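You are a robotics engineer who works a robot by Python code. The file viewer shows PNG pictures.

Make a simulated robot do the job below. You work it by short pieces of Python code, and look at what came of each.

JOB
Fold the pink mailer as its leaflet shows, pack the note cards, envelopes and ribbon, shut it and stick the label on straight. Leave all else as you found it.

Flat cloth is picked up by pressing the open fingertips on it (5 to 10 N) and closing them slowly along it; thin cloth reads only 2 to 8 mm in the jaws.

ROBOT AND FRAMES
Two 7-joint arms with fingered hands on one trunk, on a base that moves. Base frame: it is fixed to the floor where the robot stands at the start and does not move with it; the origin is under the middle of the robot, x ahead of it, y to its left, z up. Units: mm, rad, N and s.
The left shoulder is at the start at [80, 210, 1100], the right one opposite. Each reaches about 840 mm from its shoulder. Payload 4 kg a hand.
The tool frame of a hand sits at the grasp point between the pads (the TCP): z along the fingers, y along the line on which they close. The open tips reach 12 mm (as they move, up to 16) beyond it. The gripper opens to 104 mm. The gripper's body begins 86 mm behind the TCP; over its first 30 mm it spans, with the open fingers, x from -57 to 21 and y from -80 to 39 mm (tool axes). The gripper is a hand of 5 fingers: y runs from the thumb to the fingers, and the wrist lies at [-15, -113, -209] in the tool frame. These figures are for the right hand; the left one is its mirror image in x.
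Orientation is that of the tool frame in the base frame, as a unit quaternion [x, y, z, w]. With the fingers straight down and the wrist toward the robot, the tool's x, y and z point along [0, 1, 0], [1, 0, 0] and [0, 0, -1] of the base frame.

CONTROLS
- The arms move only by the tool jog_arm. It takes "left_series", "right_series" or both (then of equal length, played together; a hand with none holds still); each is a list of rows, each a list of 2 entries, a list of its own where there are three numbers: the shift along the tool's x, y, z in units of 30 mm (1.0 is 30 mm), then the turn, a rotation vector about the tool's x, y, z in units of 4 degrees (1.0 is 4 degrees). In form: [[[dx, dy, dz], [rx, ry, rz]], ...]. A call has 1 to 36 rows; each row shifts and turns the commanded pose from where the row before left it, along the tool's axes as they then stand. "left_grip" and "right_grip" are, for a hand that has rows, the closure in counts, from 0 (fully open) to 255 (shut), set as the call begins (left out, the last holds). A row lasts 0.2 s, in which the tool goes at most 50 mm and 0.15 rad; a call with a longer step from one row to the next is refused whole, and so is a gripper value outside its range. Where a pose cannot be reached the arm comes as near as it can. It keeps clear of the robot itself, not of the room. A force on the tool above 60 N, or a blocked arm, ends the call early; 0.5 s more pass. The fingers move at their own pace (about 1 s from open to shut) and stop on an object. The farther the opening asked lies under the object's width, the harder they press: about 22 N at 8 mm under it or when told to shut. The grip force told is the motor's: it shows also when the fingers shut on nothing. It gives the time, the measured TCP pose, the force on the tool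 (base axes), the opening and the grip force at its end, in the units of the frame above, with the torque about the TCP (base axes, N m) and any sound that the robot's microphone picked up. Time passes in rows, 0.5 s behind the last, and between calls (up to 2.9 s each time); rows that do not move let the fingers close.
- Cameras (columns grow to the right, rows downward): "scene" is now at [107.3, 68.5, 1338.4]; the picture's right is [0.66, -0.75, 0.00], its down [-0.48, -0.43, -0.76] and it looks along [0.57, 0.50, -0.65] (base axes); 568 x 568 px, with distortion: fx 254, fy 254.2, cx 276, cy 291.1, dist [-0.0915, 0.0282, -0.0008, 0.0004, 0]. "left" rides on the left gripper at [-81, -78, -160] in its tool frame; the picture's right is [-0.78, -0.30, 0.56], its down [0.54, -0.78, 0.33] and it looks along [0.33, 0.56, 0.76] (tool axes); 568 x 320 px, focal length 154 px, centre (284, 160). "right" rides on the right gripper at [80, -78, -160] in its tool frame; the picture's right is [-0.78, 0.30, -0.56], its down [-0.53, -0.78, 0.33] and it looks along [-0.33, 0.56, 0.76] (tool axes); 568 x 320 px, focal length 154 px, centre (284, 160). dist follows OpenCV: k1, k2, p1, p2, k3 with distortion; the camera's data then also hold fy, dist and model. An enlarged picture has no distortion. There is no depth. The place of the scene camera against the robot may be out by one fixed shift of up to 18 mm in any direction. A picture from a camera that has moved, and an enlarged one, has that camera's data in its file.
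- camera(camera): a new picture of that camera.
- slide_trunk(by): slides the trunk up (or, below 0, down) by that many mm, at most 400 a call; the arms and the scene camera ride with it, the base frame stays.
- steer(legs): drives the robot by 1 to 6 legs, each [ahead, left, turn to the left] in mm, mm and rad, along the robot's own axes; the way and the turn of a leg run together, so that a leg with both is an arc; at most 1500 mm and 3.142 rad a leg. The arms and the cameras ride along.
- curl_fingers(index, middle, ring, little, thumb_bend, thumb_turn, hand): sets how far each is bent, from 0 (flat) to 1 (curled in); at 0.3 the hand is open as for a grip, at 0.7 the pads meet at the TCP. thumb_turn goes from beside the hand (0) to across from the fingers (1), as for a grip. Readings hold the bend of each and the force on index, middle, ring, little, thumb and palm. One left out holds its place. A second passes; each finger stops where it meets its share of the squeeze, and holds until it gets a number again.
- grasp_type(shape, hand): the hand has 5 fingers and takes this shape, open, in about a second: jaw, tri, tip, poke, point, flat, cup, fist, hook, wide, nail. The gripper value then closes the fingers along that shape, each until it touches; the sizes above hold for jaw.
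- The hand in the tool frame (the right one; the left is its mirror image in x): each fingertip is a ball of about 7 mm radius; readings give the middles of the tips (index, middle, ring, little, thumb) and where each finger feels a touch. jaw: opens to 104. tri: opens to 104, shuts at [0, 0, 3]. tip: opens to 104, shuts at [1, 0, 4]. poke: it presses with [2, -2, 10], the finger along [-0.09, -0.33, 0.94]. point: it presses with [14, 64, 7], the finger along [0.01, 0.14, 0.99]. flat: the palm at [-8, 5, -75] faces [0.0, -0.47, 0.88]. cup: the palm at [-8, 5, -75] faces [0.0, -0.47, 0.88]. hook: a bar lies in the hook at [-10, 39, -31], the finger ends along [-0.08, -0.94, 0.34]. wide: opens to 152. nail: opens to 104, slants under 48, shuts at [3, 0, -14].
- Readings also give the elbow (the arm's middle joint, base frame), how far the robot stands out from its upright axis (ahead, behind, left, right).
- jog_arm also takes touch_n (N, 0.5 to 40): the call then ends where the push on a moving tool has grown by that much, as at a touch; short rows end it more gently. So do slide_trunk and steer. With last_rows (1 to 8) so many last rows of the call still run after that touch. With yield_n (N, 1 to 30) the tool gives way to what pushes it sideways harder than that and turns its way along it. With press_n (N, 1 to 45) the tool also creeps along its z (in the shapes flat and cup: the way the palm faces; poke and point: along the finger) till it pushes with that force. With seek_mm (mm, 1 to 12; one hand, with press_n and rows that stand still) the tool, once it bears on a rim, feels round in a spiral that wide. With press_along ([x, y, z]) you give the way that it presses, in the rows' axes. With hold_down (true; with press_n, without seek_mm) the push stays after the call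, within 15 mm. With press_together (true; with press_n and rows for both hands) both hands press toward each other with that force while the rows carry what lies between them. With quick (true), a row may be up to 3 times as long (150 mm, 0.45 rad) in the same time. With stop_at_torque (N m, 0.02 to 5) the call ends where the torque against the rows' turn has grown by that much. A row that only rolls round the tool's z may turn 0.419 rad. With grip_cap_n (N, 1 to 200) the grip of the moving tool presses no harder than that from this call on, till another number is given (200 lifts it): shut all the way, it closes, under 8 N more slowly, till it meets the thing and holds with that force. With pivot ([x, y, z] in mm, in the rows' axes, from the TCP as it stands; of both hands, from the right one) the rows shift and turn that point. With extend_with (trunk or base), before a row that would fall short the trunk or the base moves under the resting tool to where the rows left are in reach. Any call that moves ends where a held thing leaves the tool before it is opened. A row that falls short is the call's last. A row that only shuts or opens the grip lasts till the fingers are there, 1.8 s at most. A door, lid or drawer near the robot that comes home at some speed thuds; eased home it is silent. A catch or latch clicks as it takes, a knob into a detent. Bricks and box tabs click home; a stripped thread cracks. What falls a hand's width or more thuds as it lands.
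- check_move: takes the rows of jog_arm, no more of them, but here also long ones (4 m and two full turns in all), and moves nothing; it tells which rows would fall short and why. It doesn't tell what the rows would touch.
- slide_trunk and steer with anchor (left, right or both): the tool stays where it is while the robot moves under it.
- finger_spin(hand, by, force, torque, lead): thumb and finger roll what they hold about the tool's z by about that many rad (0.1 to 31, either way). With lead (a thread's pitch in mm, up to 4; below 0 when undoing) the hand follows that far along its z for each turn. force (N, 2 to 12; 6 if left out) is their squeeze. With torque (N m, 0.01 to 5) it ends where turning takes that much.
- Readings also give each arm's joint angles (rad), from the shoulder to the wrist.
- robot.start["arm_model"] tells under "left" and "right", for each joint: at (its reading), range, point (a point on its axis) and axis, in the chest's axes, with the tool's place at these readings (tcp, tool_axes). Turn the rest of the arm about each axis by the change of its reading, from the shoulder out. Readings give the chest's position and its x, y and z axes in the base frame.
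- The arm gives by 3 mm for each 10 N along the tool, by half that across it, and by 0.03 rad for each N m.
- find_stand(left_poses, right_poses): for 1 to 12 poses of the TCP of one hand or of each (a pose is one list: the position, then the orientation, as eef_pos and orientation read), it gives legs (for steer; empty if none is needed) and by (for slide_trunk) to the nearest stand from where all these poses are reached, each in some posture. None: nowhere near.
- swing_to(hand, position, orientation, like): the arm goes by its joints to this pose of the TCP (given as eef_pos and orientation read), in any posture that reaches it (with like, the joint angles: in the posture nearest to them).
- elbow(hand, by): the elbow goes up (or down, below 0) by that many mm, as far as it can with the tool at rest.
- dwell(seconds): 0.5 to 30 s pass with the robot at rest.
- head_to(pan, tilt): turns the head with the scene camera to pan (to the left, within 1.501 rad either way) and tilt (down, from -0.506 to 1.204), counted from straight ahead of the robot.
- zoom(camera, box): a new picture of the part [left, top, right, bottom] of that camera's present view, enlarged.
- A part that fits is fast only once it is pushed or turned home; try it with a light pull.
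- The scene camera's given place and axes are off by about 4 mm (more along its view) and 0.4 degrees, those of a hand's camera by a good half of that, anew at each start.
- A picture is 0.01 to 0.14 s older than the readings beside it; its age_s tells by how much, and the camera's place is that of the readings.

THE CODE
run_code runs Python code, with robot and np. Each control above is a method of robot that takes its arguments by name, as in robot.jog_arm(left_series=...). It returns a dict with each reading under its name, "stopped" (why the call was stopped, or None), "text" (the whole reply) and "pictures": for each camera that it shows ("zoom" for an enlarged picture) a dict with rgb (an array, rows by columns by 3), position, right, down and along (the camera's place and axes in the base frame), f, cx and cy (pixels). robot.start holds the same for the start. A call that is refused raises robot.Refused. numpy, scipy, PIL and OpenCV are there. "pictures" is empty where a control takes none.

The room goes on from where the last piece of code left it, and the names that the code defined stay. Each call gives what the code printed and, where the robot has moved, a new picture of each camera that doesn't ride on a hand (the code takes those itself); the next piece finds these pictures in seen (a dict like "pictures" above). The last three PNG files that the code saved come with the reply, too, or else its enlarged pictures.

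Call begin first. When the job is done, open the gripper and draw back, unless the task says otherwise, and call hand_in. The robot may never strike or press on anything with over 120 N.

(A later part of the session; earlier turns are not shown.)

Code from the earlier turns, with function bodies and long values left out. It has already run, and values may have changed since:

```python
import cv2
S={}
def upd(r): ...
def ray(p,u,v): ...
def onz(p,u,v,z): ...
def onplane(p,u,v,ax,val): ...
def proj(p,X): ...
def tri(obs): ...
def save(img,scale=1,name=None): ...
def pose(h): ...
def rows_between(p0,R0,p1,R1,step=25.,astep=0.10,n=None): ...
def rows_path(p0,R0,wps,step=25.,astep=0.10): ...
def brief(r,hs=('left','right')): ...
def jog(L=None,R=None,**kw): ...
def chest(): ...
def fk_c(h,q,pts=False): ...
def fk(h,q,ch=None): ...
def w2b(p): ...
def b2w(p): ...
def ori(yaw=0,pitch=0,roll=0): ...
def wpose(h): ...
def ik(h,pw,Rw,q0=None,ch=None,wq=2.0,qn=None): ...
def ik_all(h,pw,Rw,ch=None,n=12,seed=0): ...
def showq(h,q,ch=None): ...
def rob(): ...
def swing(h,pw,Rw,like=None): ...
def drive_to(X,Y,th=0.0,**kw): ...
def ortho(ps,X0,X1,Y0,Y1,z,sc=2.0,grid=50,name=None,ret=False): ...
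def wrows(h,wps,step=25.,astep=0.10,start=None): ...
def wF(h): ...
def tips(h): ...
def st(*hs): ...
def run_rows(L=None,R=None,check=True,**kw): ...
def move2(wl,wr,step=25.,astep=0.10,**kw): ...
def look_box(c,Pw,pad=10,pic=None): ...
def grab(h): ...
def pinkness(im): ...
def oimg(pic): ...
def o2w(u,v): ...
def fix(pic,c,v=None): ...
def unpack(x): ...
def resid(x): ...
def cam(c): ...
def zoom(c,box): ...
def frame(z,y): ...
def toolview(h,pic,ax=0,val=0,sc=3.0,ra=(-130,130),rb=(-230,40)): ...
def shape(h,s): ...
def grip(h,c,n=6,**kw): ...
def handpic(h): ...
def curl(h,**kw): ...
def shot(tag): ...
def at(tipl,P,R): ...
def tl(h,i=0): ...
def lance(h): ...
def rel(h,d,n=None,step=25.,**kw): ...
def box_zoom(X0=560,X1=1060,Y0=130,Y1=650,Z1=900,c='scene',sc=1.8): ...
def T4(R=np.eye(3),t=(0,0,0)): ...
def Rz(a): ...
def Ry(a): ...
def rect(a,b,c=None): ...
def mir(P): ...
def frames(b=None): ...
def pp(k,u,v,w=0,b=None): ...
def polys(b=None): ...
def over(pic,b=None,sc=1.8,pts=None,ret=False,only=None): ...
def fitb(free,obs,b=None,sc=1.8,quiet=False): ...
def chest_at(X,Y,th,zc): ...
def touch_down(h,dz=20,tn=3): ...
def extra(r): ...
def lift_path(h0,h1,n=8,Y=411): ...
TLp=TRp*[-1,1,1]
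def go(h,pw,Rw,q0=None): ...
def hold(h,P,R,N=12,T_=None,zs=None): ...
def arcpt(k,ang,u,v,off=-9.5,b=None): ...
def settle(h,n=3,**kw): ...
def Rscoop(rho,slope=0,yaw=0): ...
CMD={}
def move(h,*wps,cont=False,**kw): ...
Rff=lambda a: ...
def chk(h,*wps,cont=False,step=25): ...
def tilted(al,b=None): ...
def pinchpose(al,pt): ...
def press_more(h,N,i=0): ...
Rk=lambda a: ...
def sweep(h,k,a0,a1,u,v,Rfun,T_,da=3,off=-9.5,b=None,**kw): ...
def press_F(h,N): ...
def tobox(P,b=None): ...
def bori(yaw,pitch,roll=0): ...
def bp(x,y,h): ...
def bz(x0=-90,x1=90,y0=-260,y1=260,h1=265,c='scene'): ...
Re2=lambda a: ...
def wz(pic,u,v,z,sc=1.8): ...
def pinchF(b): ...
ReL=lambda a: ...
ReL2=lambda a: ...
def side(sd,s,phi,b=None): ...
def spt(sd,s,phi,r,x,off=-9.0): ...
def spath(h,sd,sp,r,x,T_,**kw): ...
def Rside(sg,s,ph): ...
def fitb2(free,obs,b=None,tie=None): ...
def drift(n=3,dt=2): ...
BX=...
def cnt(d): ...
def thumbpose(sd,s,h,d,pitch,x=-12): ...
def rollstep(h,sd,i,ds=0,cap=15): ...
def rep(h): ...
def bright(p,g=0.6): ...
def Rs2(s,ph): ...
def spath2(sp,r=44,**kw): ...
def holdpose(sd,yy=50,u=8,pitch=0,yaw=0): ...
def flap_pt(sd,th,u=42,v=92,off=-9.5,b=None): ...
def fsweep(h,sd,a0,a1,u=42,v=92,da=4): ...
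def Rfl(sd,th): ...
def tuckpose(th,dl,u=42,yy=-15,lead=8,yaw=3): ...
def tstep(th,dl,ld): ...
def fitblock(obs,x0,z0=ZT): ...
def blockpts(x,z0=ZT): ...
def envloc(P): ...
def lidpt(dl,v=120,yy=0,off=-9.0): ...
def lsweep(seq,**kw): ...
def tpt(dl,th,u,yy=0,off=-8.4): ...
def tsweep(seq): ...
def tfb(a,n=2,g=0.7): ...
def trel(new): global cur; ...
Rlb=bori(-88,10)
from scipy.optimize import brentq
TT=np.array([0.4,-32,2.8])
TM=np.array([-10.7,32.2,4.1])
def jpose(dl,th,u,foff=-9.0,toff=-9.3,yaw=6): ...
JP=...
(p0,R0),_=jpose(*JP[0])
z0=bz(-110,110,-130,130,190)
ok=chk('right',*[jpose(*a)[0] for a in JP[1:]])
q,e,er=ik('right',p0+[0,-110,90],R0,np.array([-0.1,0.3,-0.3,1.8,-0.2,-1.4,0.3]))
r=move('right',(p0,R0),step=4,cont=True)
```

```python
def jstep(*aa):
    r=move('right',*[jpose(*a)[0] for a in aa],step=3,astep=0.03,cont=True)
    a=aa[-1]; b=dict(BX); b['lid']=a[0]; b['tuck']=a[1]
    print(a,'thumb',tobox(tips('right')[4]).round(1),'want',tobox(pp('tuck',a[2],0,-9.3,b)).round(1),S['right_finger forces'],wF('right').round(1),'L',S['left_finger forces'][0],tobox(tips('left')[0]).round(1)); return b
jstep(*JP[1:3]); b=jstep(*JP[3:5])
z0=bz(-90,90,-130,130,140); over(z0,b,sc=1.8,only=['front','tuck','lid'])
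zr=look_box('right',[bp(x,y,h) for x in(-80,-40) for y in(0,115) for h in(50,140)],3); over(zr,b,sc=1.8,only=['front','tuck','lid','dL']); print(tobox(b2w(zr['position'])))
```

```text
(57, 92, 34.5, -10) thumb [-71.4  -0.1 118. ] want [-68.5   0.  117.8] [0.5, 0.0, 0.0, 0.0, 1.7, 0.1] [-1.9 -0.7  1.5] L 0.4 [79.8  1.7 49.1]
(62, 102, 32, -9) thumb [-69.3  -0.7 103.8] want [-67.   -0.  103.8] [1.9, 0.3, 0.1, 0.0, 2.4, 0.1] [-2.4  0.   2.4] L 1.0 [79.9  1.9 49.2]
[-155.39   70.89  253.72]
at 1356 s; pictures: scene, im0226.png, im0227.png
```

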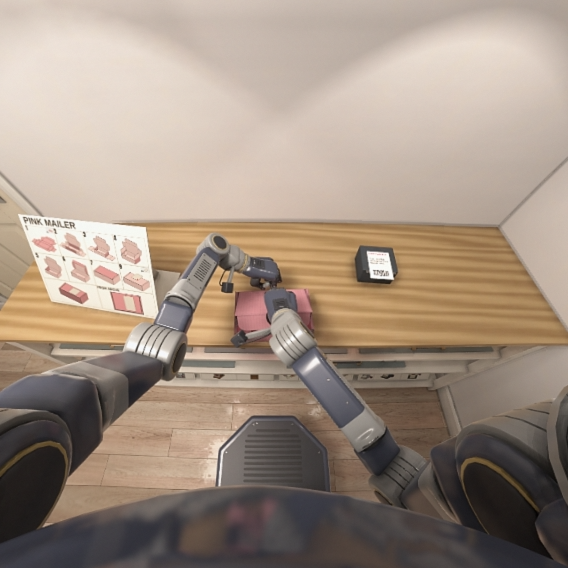

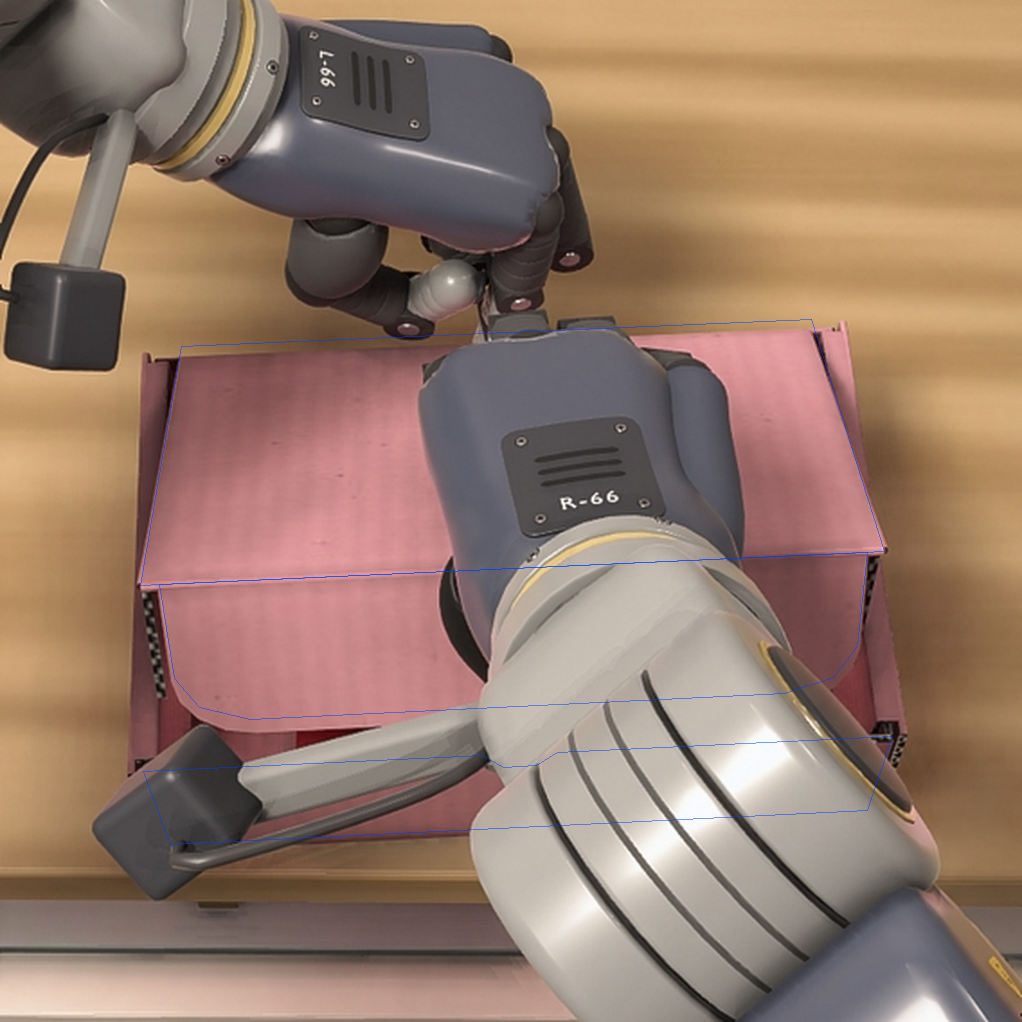

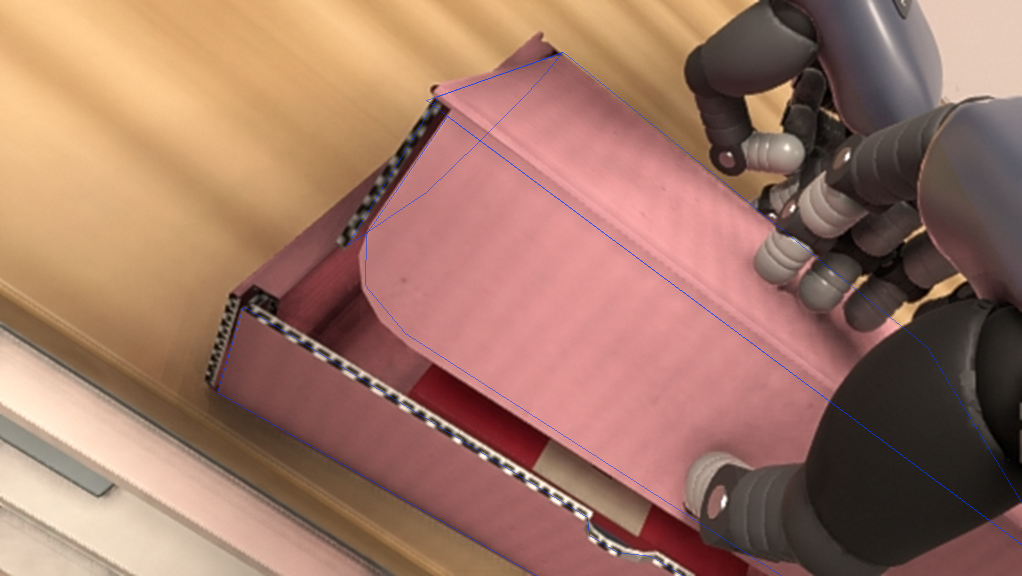

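```python
_jp=jpose
def jpose(*a,**k):
    (p,R),pt=_jp(*a,**k); return (p+[2.5,0,0],R),pt
b=jstep((63,102,32,-9),(65.5,102,32,-9))
zr=look_box('right',[bp(x,y,h) for x in(-80,-40) for y in(0,115) for h in(50,140)],3); over(zr,b,sc=1.8,only=['front','tuck','lid','dL'])
b=jstep((68,102,31.5,-9))
zr=look_box('right',[bp(x,y,h) for x in(-80,-40) for y in(0,115) for h in(50,140)],3); over(zr,b,sc=1.8,only=['front','tuck','lid','dL'])
```

```text
(65.5, 102, 32, -9) thumb [-67.7  -1.5  95.3] want [-69.2  -0.   95.2] [1.2, 0.1, 0.0, 0.1, 2.7, 0.0] [-2.8 -0.5  2.6] L 1.4 [80.   1.5 49.1]
(68, 102, 31.5, -9) thumb [-70.3   0.2  89.1] want [-70.4   0.   89.4] [0.7, 0.6, 0.0, 0.1, 2.2, 0.1] [-1.5 -0.3  1.5] L 1.3 [79.3  1.7 48.7]
at 1358 s; pictures: scene, im0228.png, im0229.png
```

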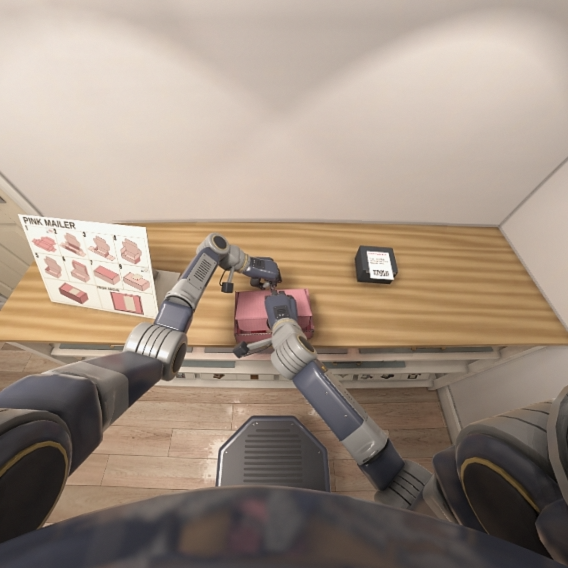

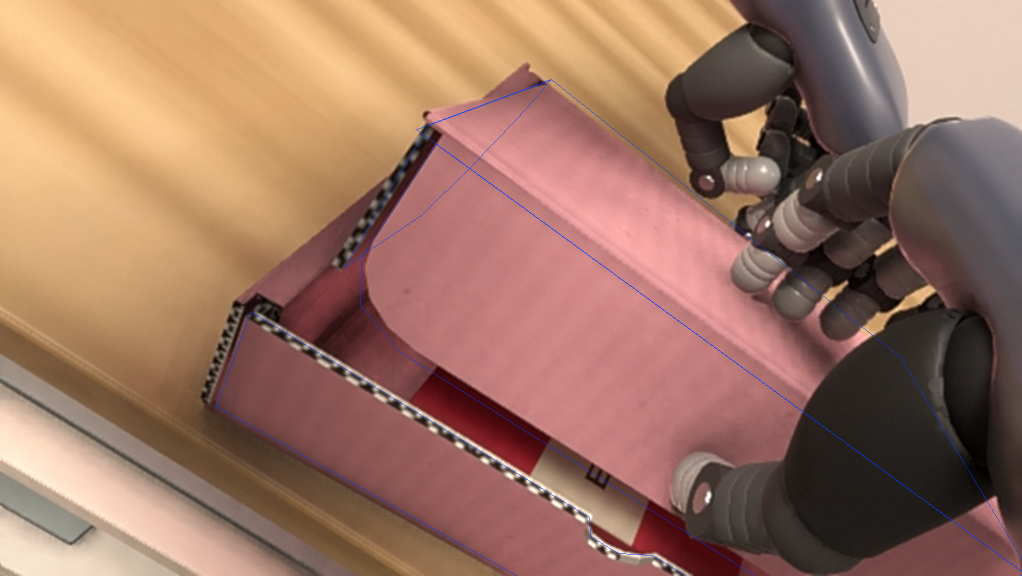

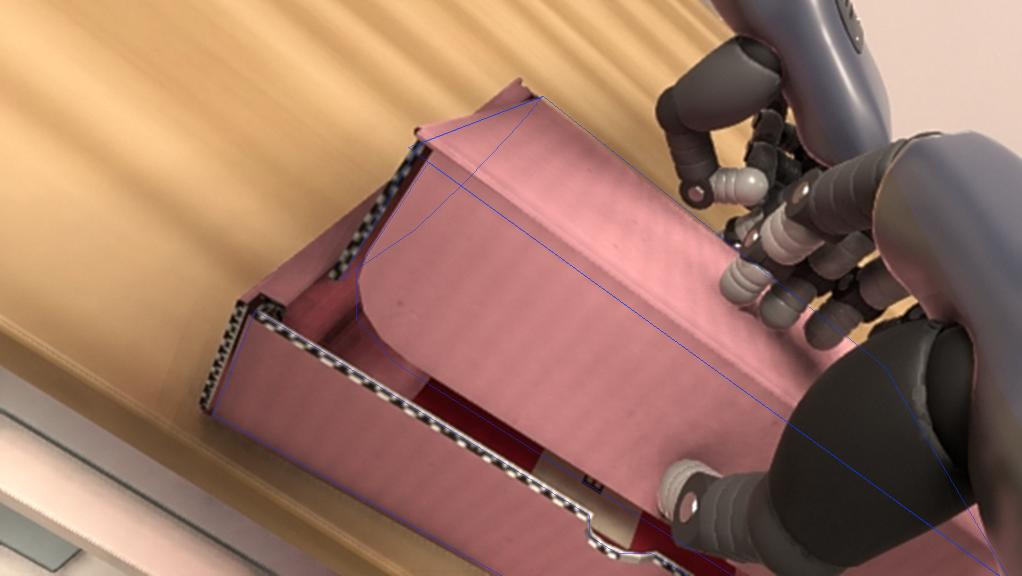

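```python
b=jstep((71,101,31,-9),(74,99,29,-9))
b=jstep((76.5,97.5,26,-9))
zr=look_box('right',[bp(x,y,h) for x in(-80,-40) for y in(0,115) for h in(50,130)],3); over(zr,b,sc=1.8,only=['front','tuck','lid','dL'])
z0=bz(-90,90,-130,130,140); over(z0,b,sc=1.8,only=['front','tuck','lid'])
```

```text
(74, 99, 29, -9) thumb [-72.8   0.2  78.2] want [-73.5  -0.   77.4] [1.8, 1.3, 0.0, 0.0, 1.9, 0.0] [-0.3 -0.6  2.6] L 1.5 [79.2  1.6 48.8]
(76.5, 97.5, 26, -9) thumb [-72.   -0.   76.4] want [-74.3  -0.   74.2] [0.8, 2.0, 0.0, 0.0, 2.6, 0.1] [-1.8  0.7  1.5] L 1.6 [79.2  1.8 48.8]
at 1360 s; pictures: scene, im0230.png, im0231.png
```

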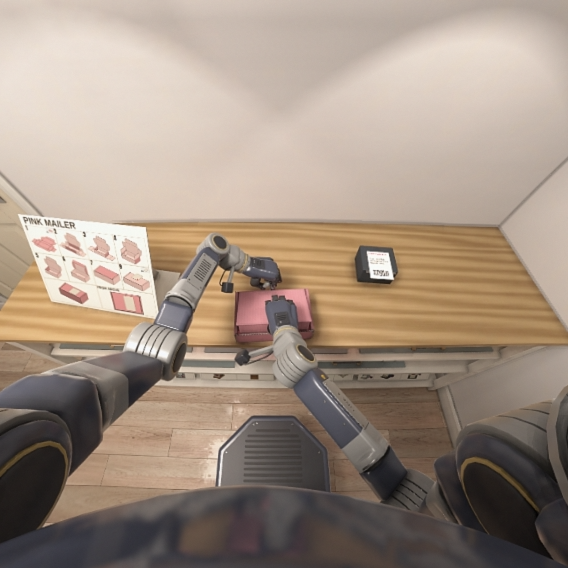

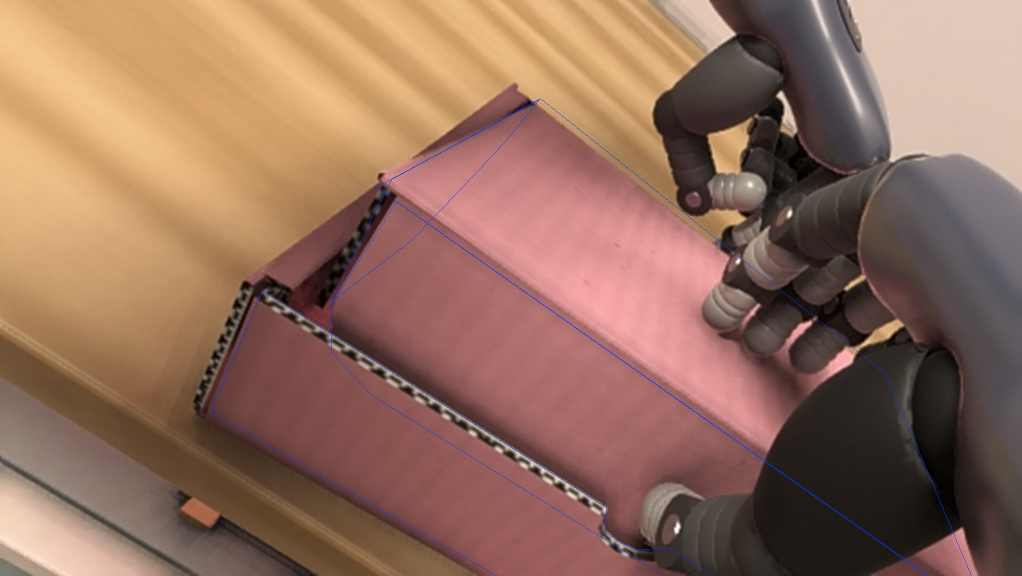

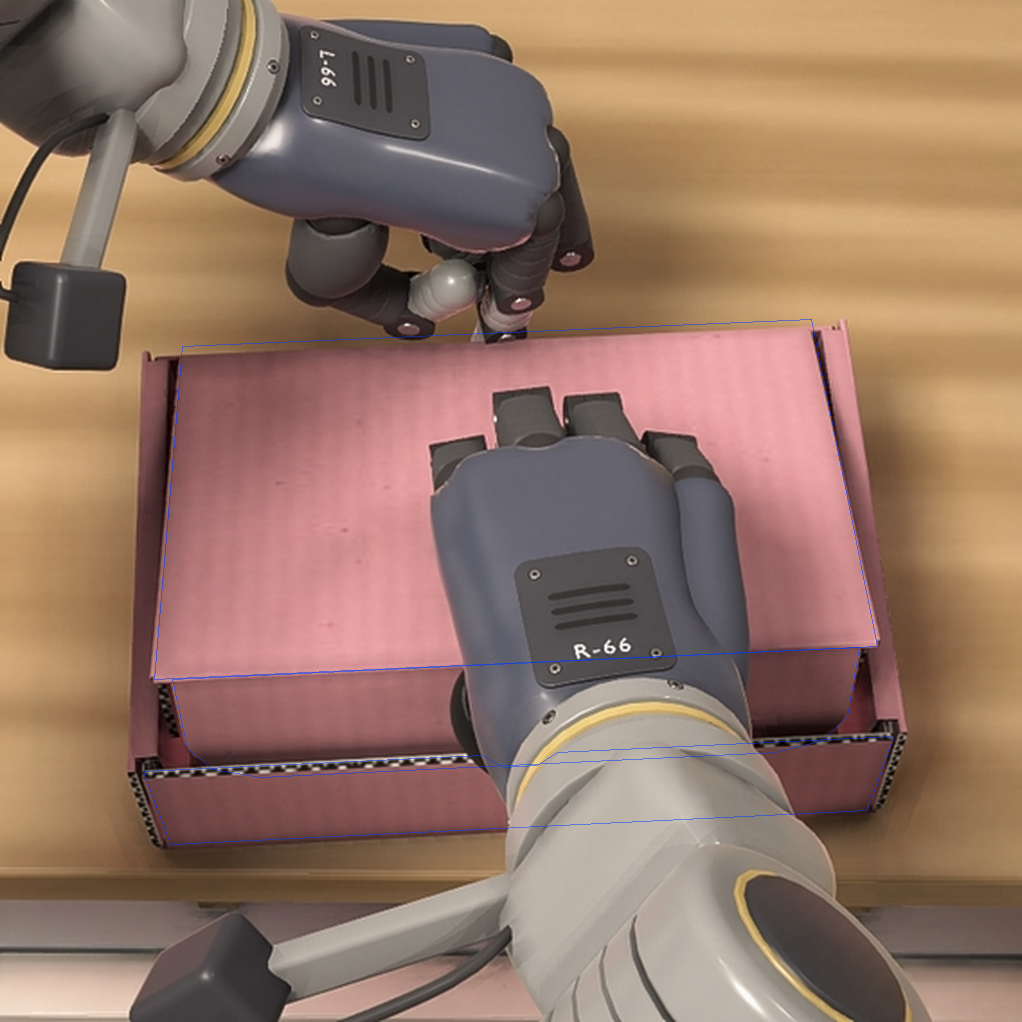

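```python
Rf=bori(3,23)
def fstep(*aa):
    r=move('right',*[at(TM,lidpt(dl,v,-8),Rf) for dl,v in aa],step=3,astep=0.03,cont=True)
    print(aa[-1],'mid',tobox(tips('right')[1]).round(1),'want',tobox(lidpt(*aa[-1],-8)).round(1),S['right_finger forces'],wF('right').round(1),'L',S['left_finger forces'][0]); return r
Fi=np.linalg.inv(frames(b)['lid']); print((Fi@np.r_[tips('right')[1],1]).round(1))
fstep((77,108),(78,120)); fstep((82,121)); fstep((86,121)); fstep((89,121)); fstep((91.5,121))
b=dict(BX); b['lid']=91; b['tuck']=90
zr=look_box('right',[bp(x,y,h) for x in(-80,-20) for y in(0,115) for h in(50,90)],3); over(zr,b,sc=1.8,only=['front','lid'])
z0=bz(-90,90,-130,130,100); over(z0,b,sc=1.8,only=['front','lid'])
```

```text
[ 90.3  -5.3 -12.    1. ]
(78, 120) mid [-39.7  -8.4 100.9] want [-41.2  -8.   99.5] [0.0, 2.0, 0.1, 0.1, 0.0, 0.1] [ 1.5 -0.1  1.1] L 0.1
(82, 121) mid [-44.9  -7.2  91.8] want [-44.5  -8.   91.6] [0.1, 1.9, 0.0, 0.0, 0.0, 0.0] [ 1.  -0.1  1.2] L 0.0
(86, 121) mid [-47.   -9.4  82.6] want [-46.1  -8.   83.3] [0.0, 1.7, 0.0, 0.0, 0.0, 0.1] [ 0.5 -0.2  1.5] L 0.0
(89, 121) mid [-47.8  -9.6  78.7] want [-47.  -8.  77.] [0.0, 1.7, 0.0, 0.0, 0.0, 0.1] [-0.8  0.1  2.6] L 0.0
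(91.5, 121) mid [-46.2  -8.   72. ] want [-47.5  -8.   71.7] [0.1, 1.5, 0.0, 0.0, 0.0, 0.0] [-0.3  0.5  1.6] L 0.1
at 1366 s; pictures: scene, im0232.png, im0233.png
```

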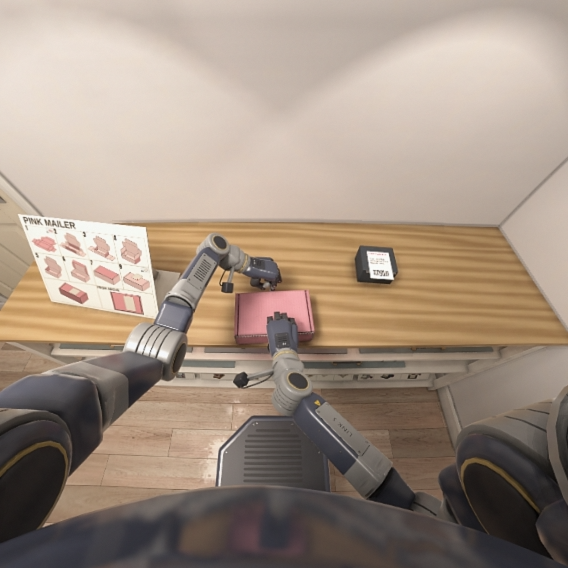

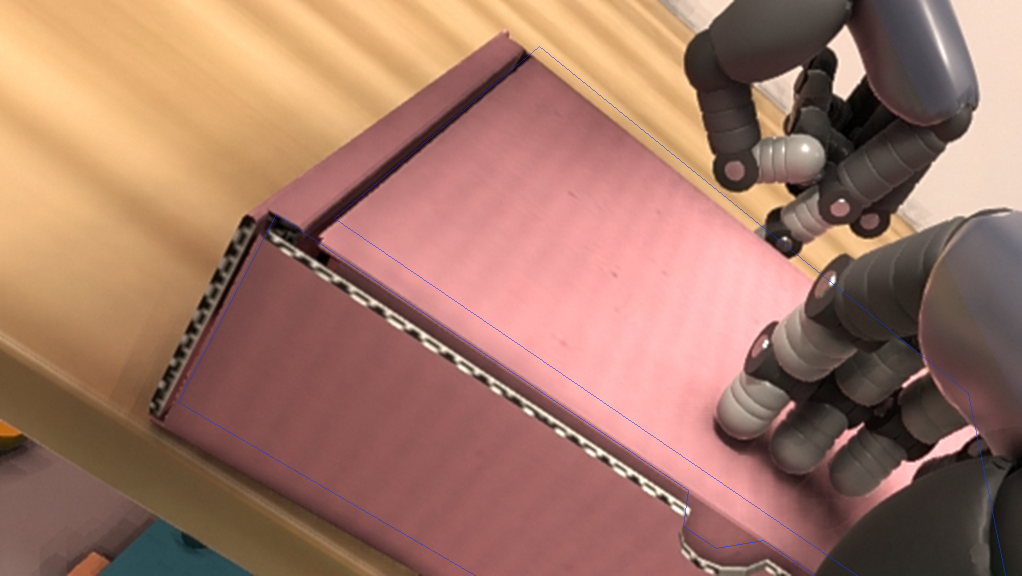

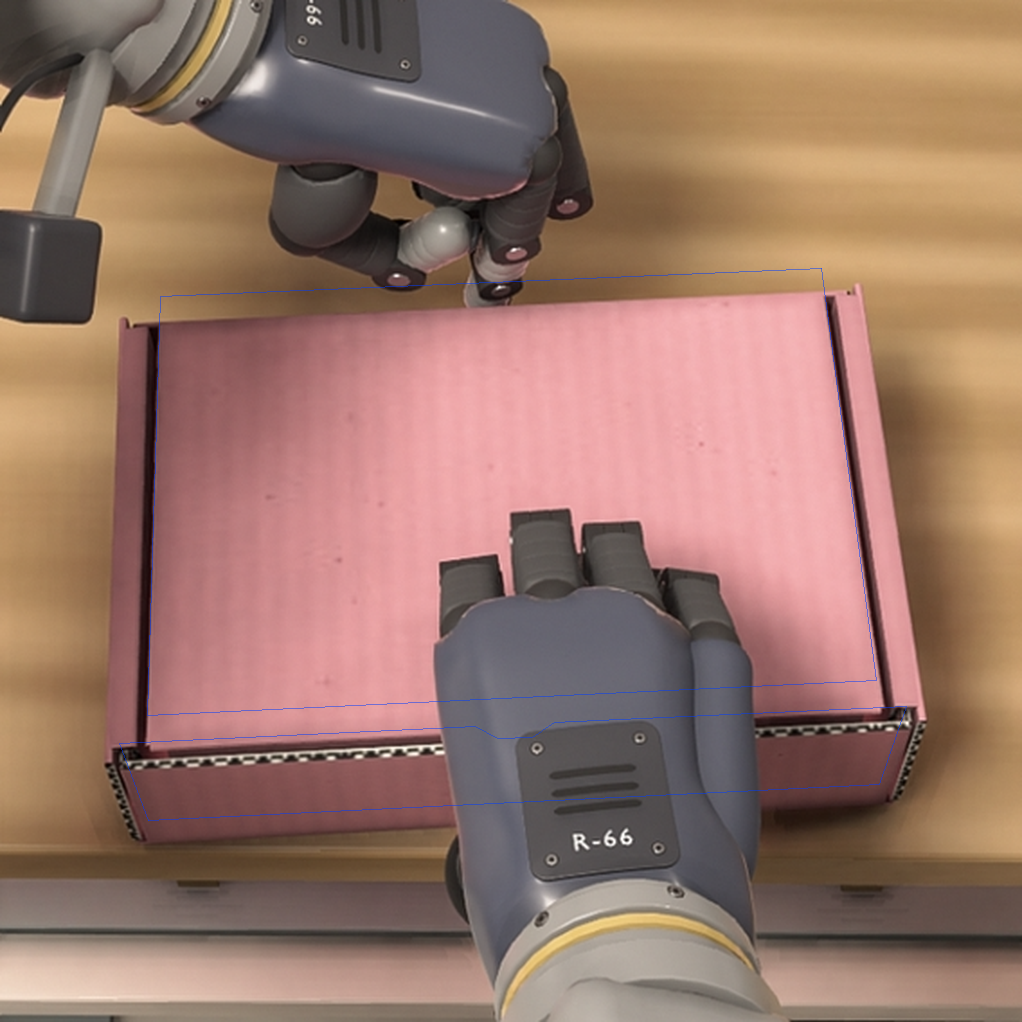

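```python
BX['x']-=7; BX['lid']=91; BX['tuck']=90
for k in range(3):
    p,R=CMD['right']; r=move('right',(p+[0,0,-1.7],R),step=1,cont=True); print(tobox(tips('right')[1]).round(1),S['right_finger forces'],wF('right').round(1))
    if sum(S['right_finger forces'][:4])>3.5: break
r=upd(robot.dwell(seconds=15)); extra(r); print(tobox(tips('right')[1]).round(1),S['right_finger forces'],wF('right').round(1))
for k in range(6):
    p,R=CMD['right']; r=move('right',(p+[0,0,3],R),step=1.5,cont=True); print(tobox(tips('right')[1]).round(1),S['right_finger forces'])
p,R=CMD['right']; r=move('right',(p+[-10,0,25],R),step=5,cont=True)
zr=look_box('right',[bp(x,y,h) for x in(-80,-20) for y in(0,115) for h in(50,90)],3); over(zr,sc=1.8,only=['front','lid'])
```

```text
[-40.9 -10.2  71.7] [0.1, 1.4, 0.0, 0.1, 0.0, 0.1] [ 0.5 -0.7  1.2]
[-42.7 -10.   69. ] [0.0, 1.5, 0.0, 0.0, 0.0, 0.0] [-0.1 -0.6  1.2]
[-40.4  -9.   67.4] [0.1, 1.0, 0.1, 0.0, 0.0, 0.0] [-0.1 -0.3  1.2]
[-40.5  -8.8  67.8] [0.0, 1.8, 0.0, 0.1, 0.0, 0.0] [-1.1  0.8  1.9]
[-41.6  -9.   69.4] [0.1, 0.1, 0.1, 0.1, 0.0, 0.0]
[-41.   -8.3  73. ] [0.0, 0.0, 0.0, 0.0, 0.1, 0.0]
[-40.5  -7.9  76.9] [0.0, 0.0, 0.0, 0.1, 0.0, 0.0]
[-40.3  -9.2  80. ] [0.0, 0.0, 0.1, 0.1, 0.0, 0.1]
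[-40.2  -8.6  82.7] [0.1, 0.1, 0.0, 0.0, 0.0, 0.0]
[-40.8  -7.6  84.9] [0.0, 0.1, 0.0, 0.0, 0.1, 0.0]
at 1389 s; pictures: scene, im0234.png
```

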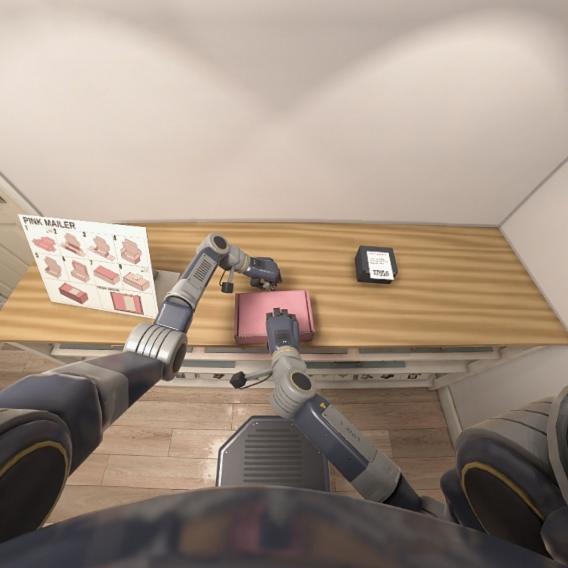

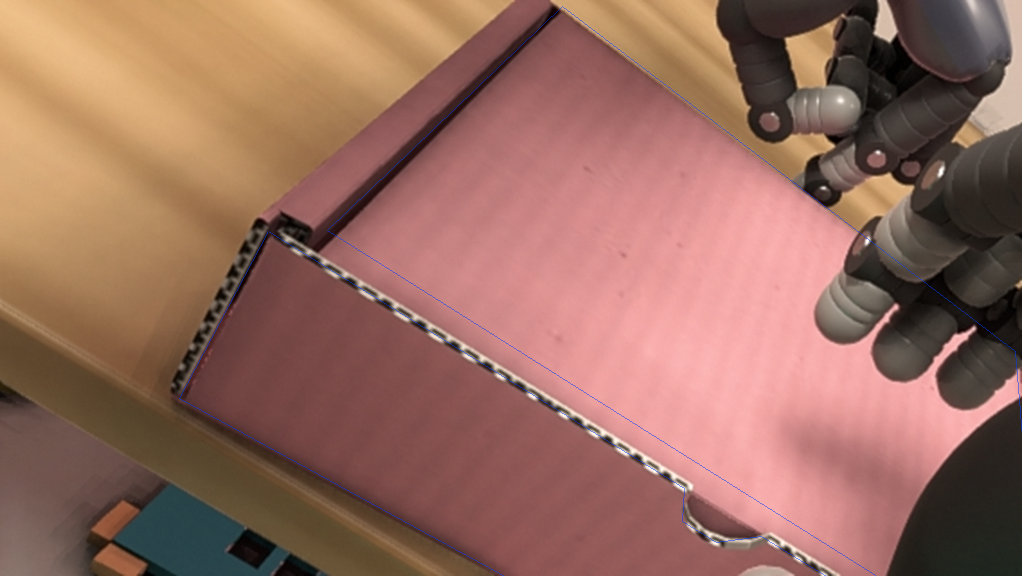

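```python
p,R=wpose('right'); r=move('right',(p+[-20,-30,50],R),(np.array([600,90,1000.]),ori(0,15)),step=20)
p,R=wpose('left'); r=move('left',(p+[15,0,20],R),(p+[10,20,110],R),(np.array([540,600,1050.]),ori(-35,10)),step=20)
z0=bz(-90,90,-130,130,100); over(z0,sc=1.8,only=['front','lid'])
LP=[[780,80,820],[950,80,820],[780,-70,820],[950,-70,820],[780,80,900],[950,-70,900],[950,80,900]]
zs=look_box('scene',LP,2); save(zs,1.8)
zr=look_box('right',LP,2); save(zr,1.8); print(b2w(zr['position']))
```

```text
[ 483.64  169.6  1135.26]
at 1400 s; pictures: scene, im0235.png, im0236.png, im0237.png
```

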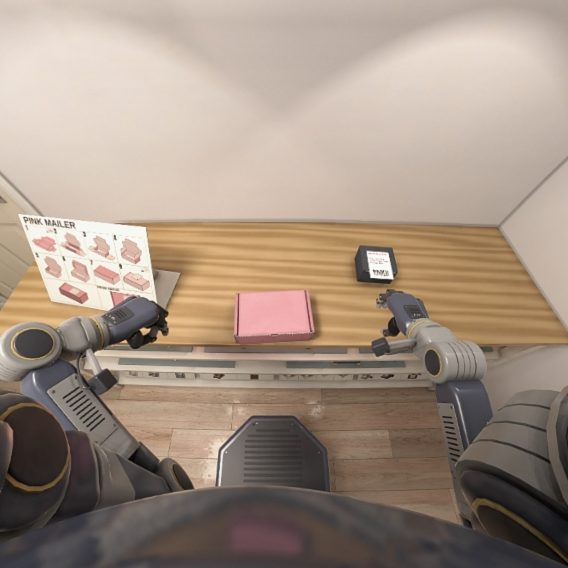

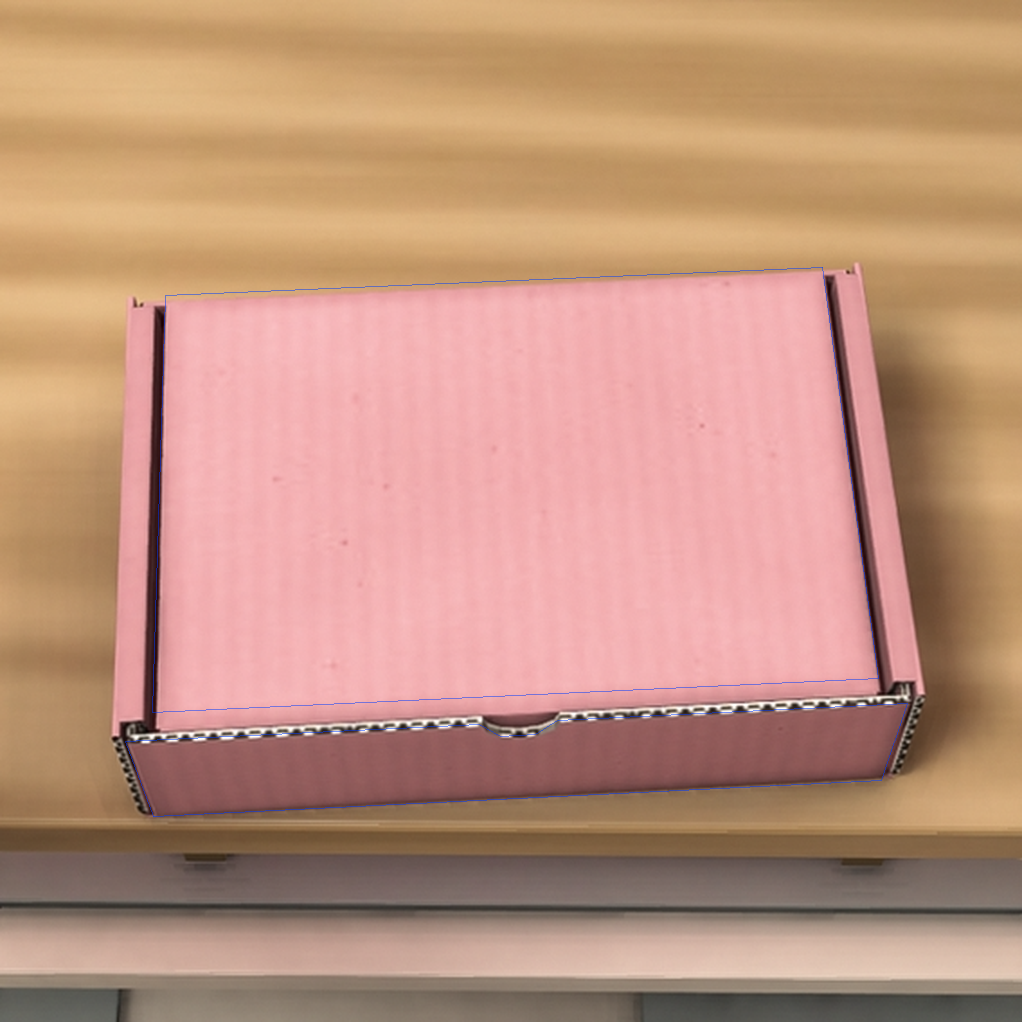

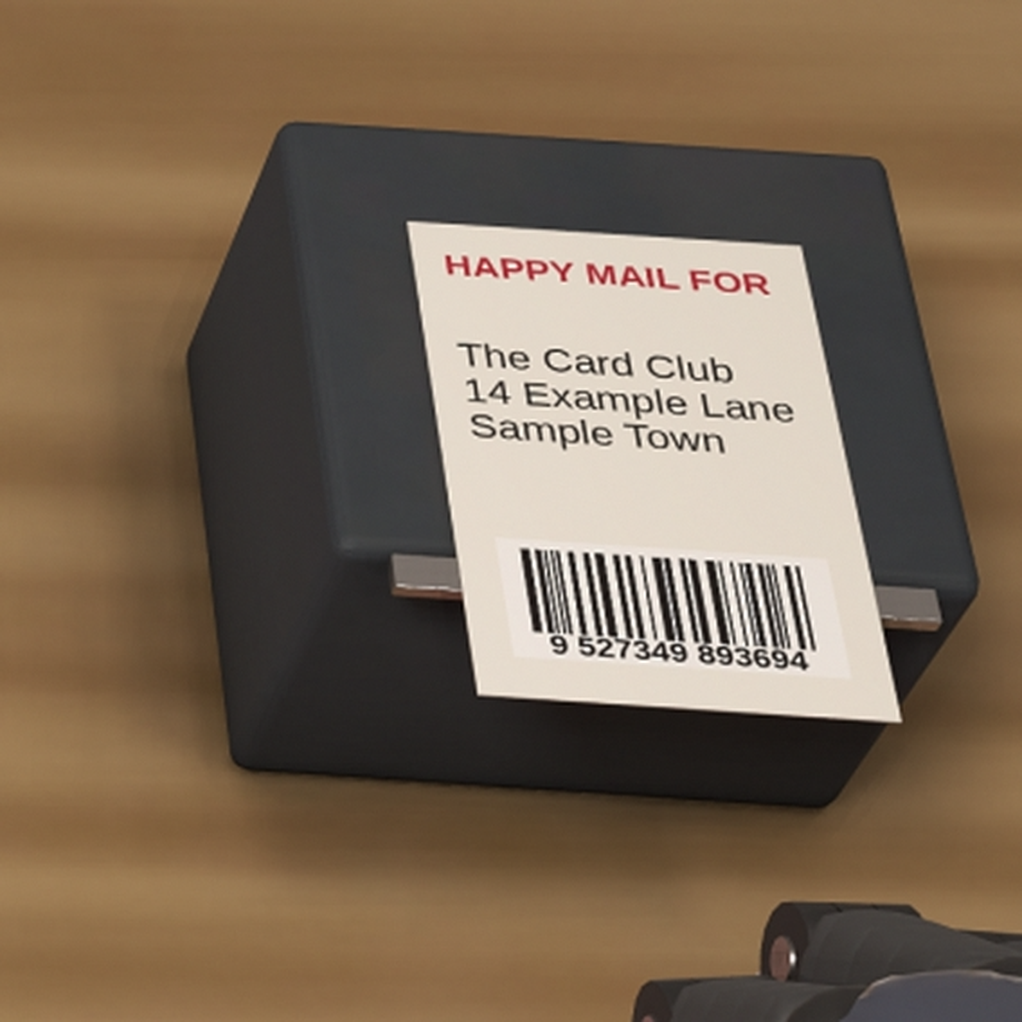

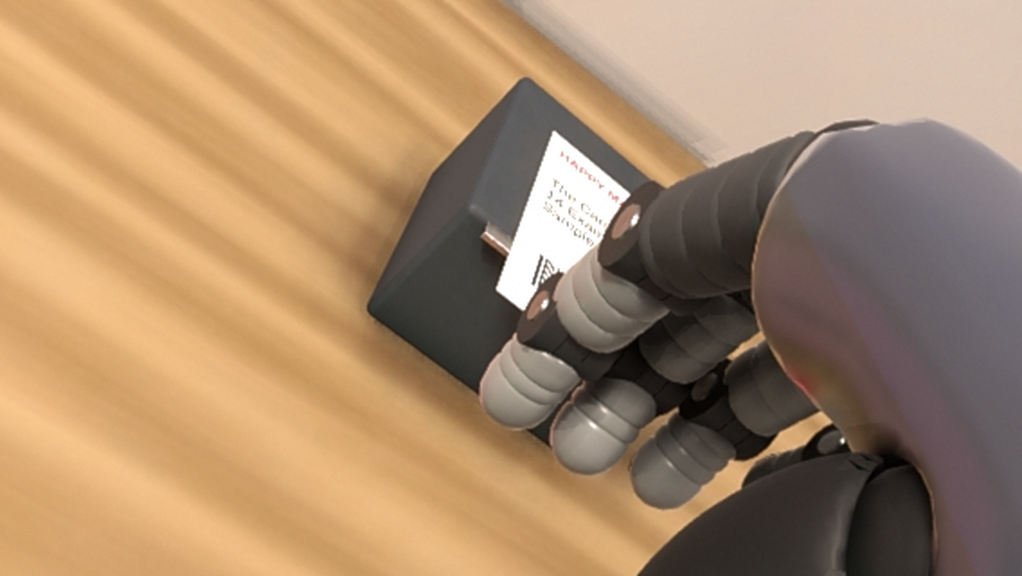

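```python
p,R=wpose('left'); r=move('left',(np.array([470,640,960.]),ori(-25,15)),step=20)
zf=zoom('scene',[80,285,135,322]); save(zf,1.8)
zf2=zoom('scene',[48,262,140,320]); save(zf2,1.8)
```

```text
at 1403 s; pictures: scene, im0238.png, im0239.png
```

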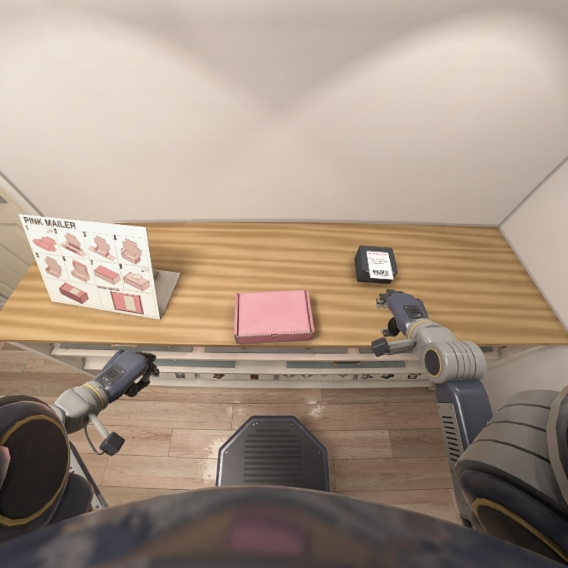

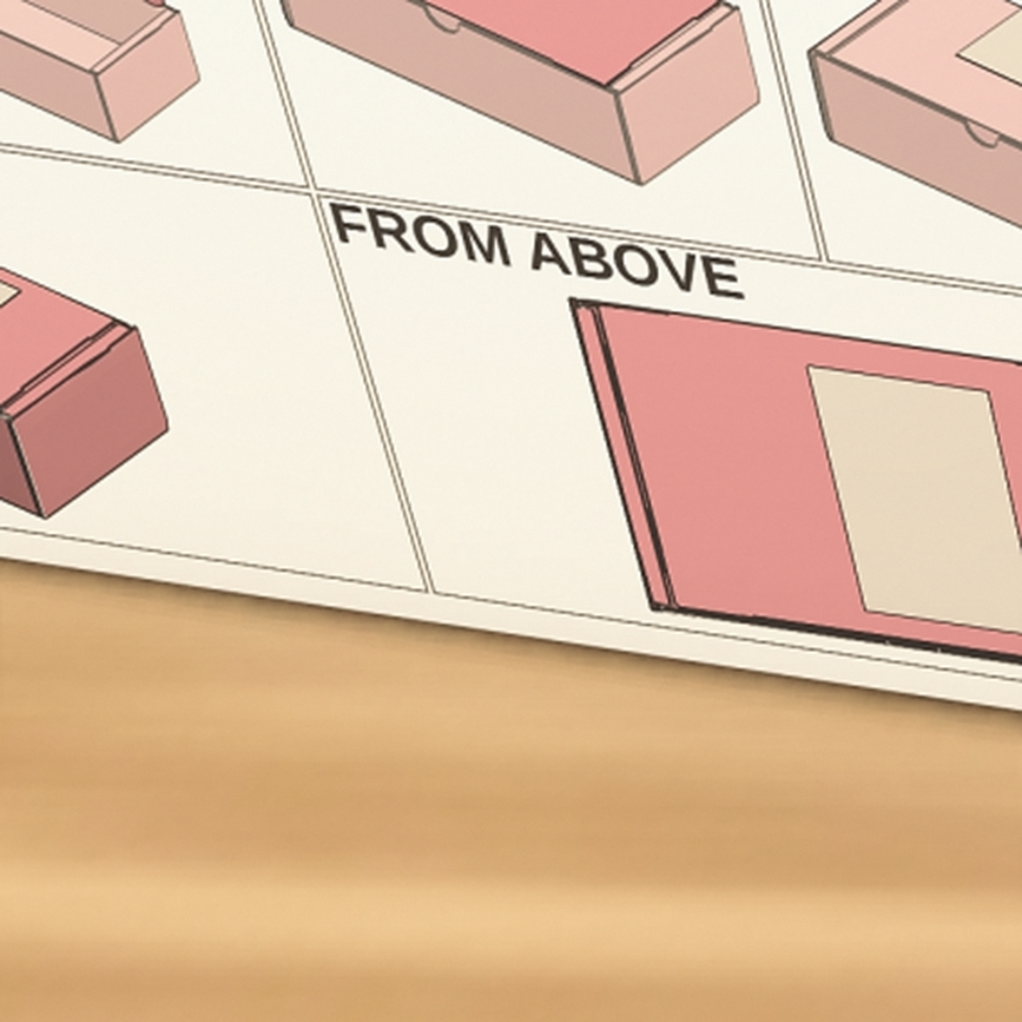

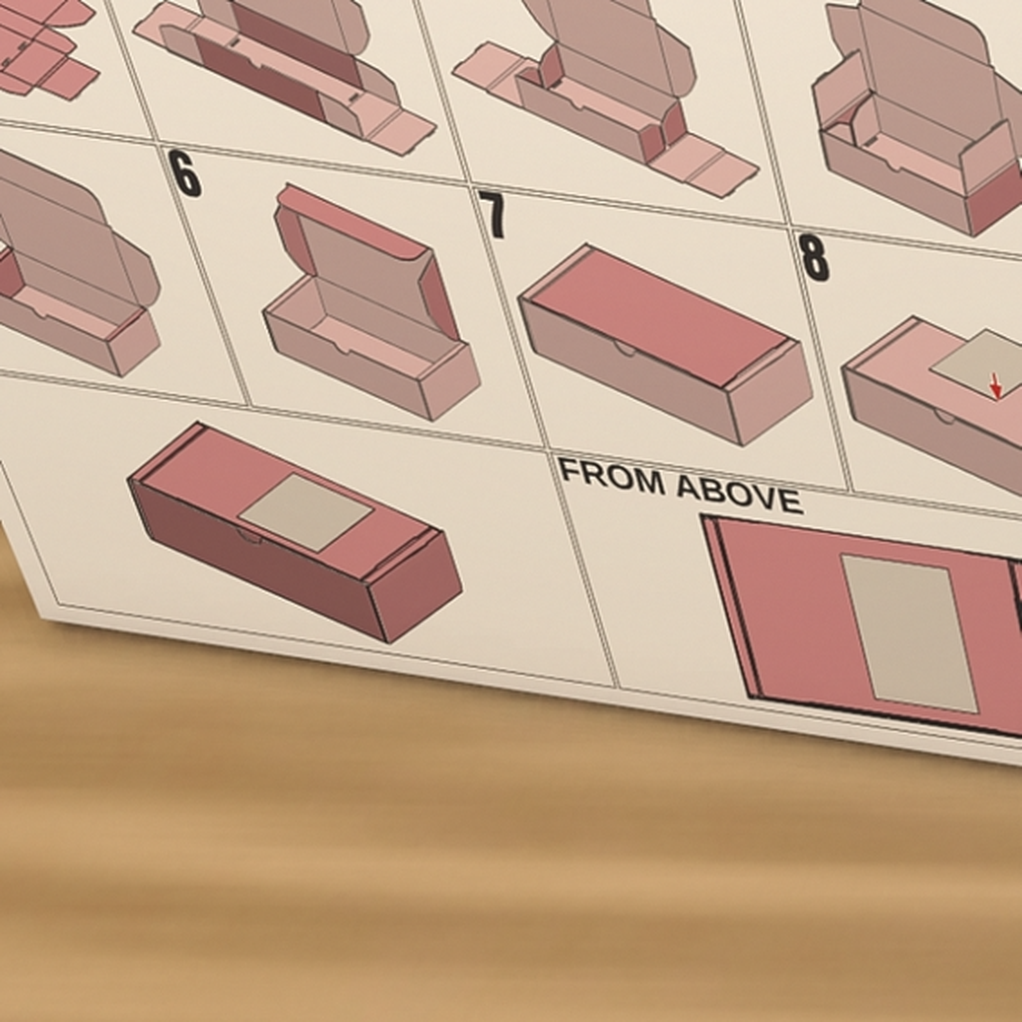

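```python
zf=zoom('scene',[106,281,150,325]); save(zf,1.8)
```

```text
at 1403 s; pictures: im0240.png
```

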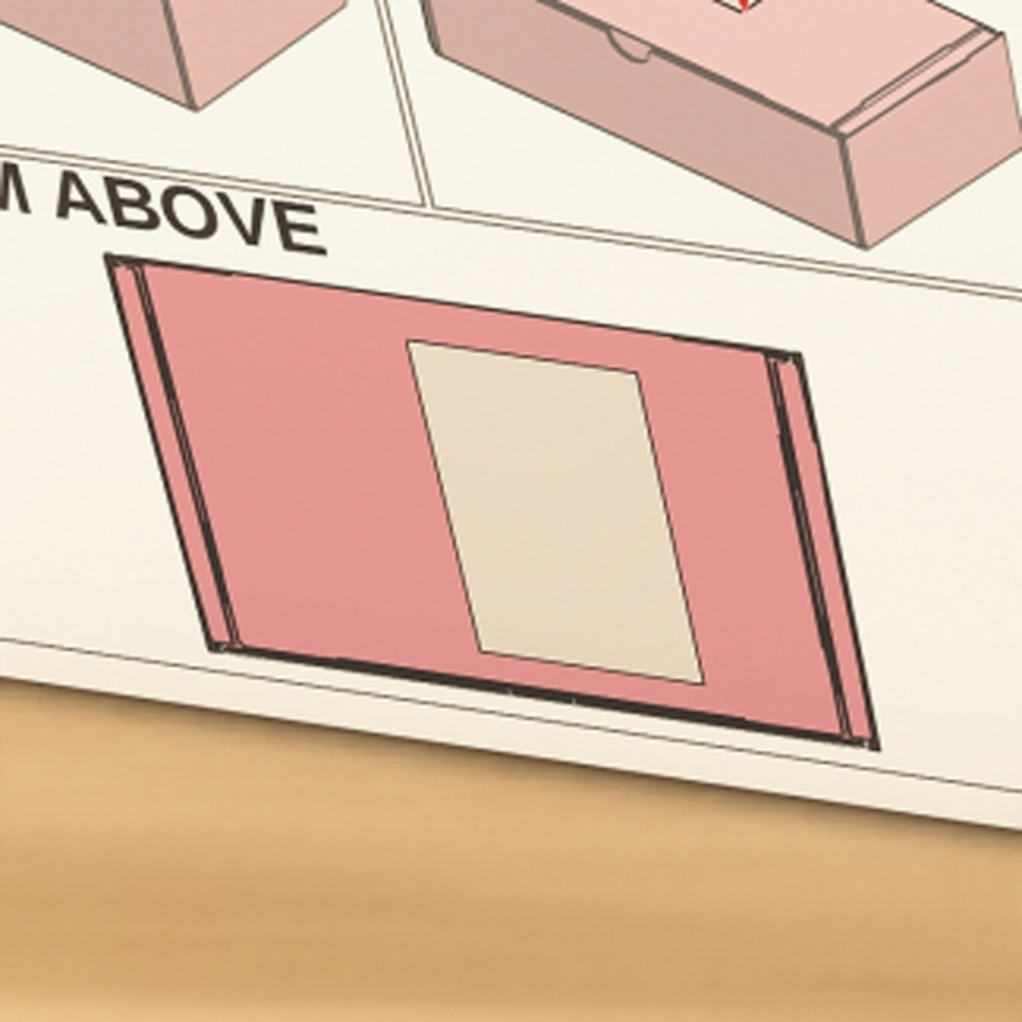

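```python
src=np.float32([[105,254],[801,353],[880,751],[210,651]]); dst=np.float32([[74,115],[74,-115],[-74,-115],[-74,115]])
Hm=cv2.getPerspectiveTransform(src,dst)
L=cv2.perspectiveTransform(np.float32([[[406,340],[637,373],[705,685],[481,651]]]),Hm)[0]; print(L.round(1),L.mean(0).round(1))
drive_to(215,230,0.0)
r=go('right',np.array([760,-50,960.]),ori(0,10),q0=np.array([0.1,0.3,0.1,1.6,0.1,-1.2,-0.1]))
grip('right',255,n=5,grip_cap_n=5)
zs=look_box('scene',LP,2); save(zs,1.8)
LP2=[[785,60,897],[920,60,897],[785,-45,897],[920,-45,897],[825,60,860]]
zr=look_box('right',LP2,4); save(zr,1.8); print(b2w(zr['position'])); st()
```

```text
[[ 57.9  18.3]
 [ 57.9 -58.2]
 [-58.1 -58.5]
 [-57.8  17.9]] [ -0.  -20.1]
robot (array([221.97, 226.67]), 0.006000000000000005) None
right [ 0.15  0.19  0.12  1.64  0.21 -1.04 -0.31] elbow [ 338.   13. 1052.] wrist [ 612.  -65. 1146.]
[ 656.45   28.55 1104.86]
 left: p=[481.9 506.5 958. ] z=[ 0.23 -0.11 -0.97] y=[ 0.88 -0.41  0.26] F=[0.2 0.9 0.3] w=0.2 q=[ 0.33 -0.59  0.58  2.09  1.2  -1.34 -1.38] ff=[0.0, 0.0, 0.1, 0.0, 0.0, 0.0]
 right: p=[761.3 -49.5 958.6] z=[ 0.18  0.   -0.98] y=[0.98 0.   0.18] F=[-0.2  0.4  0. ] w=0.3 q=[ 0.15  0.18  0.14  1.64  0.22 -1.03 -0.33] ff=[0.0, 0.1, 0.0, 0.1, 0.0, 0.0]
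at 1410 s; pictures: scene, im0241.png, im0242.png
```

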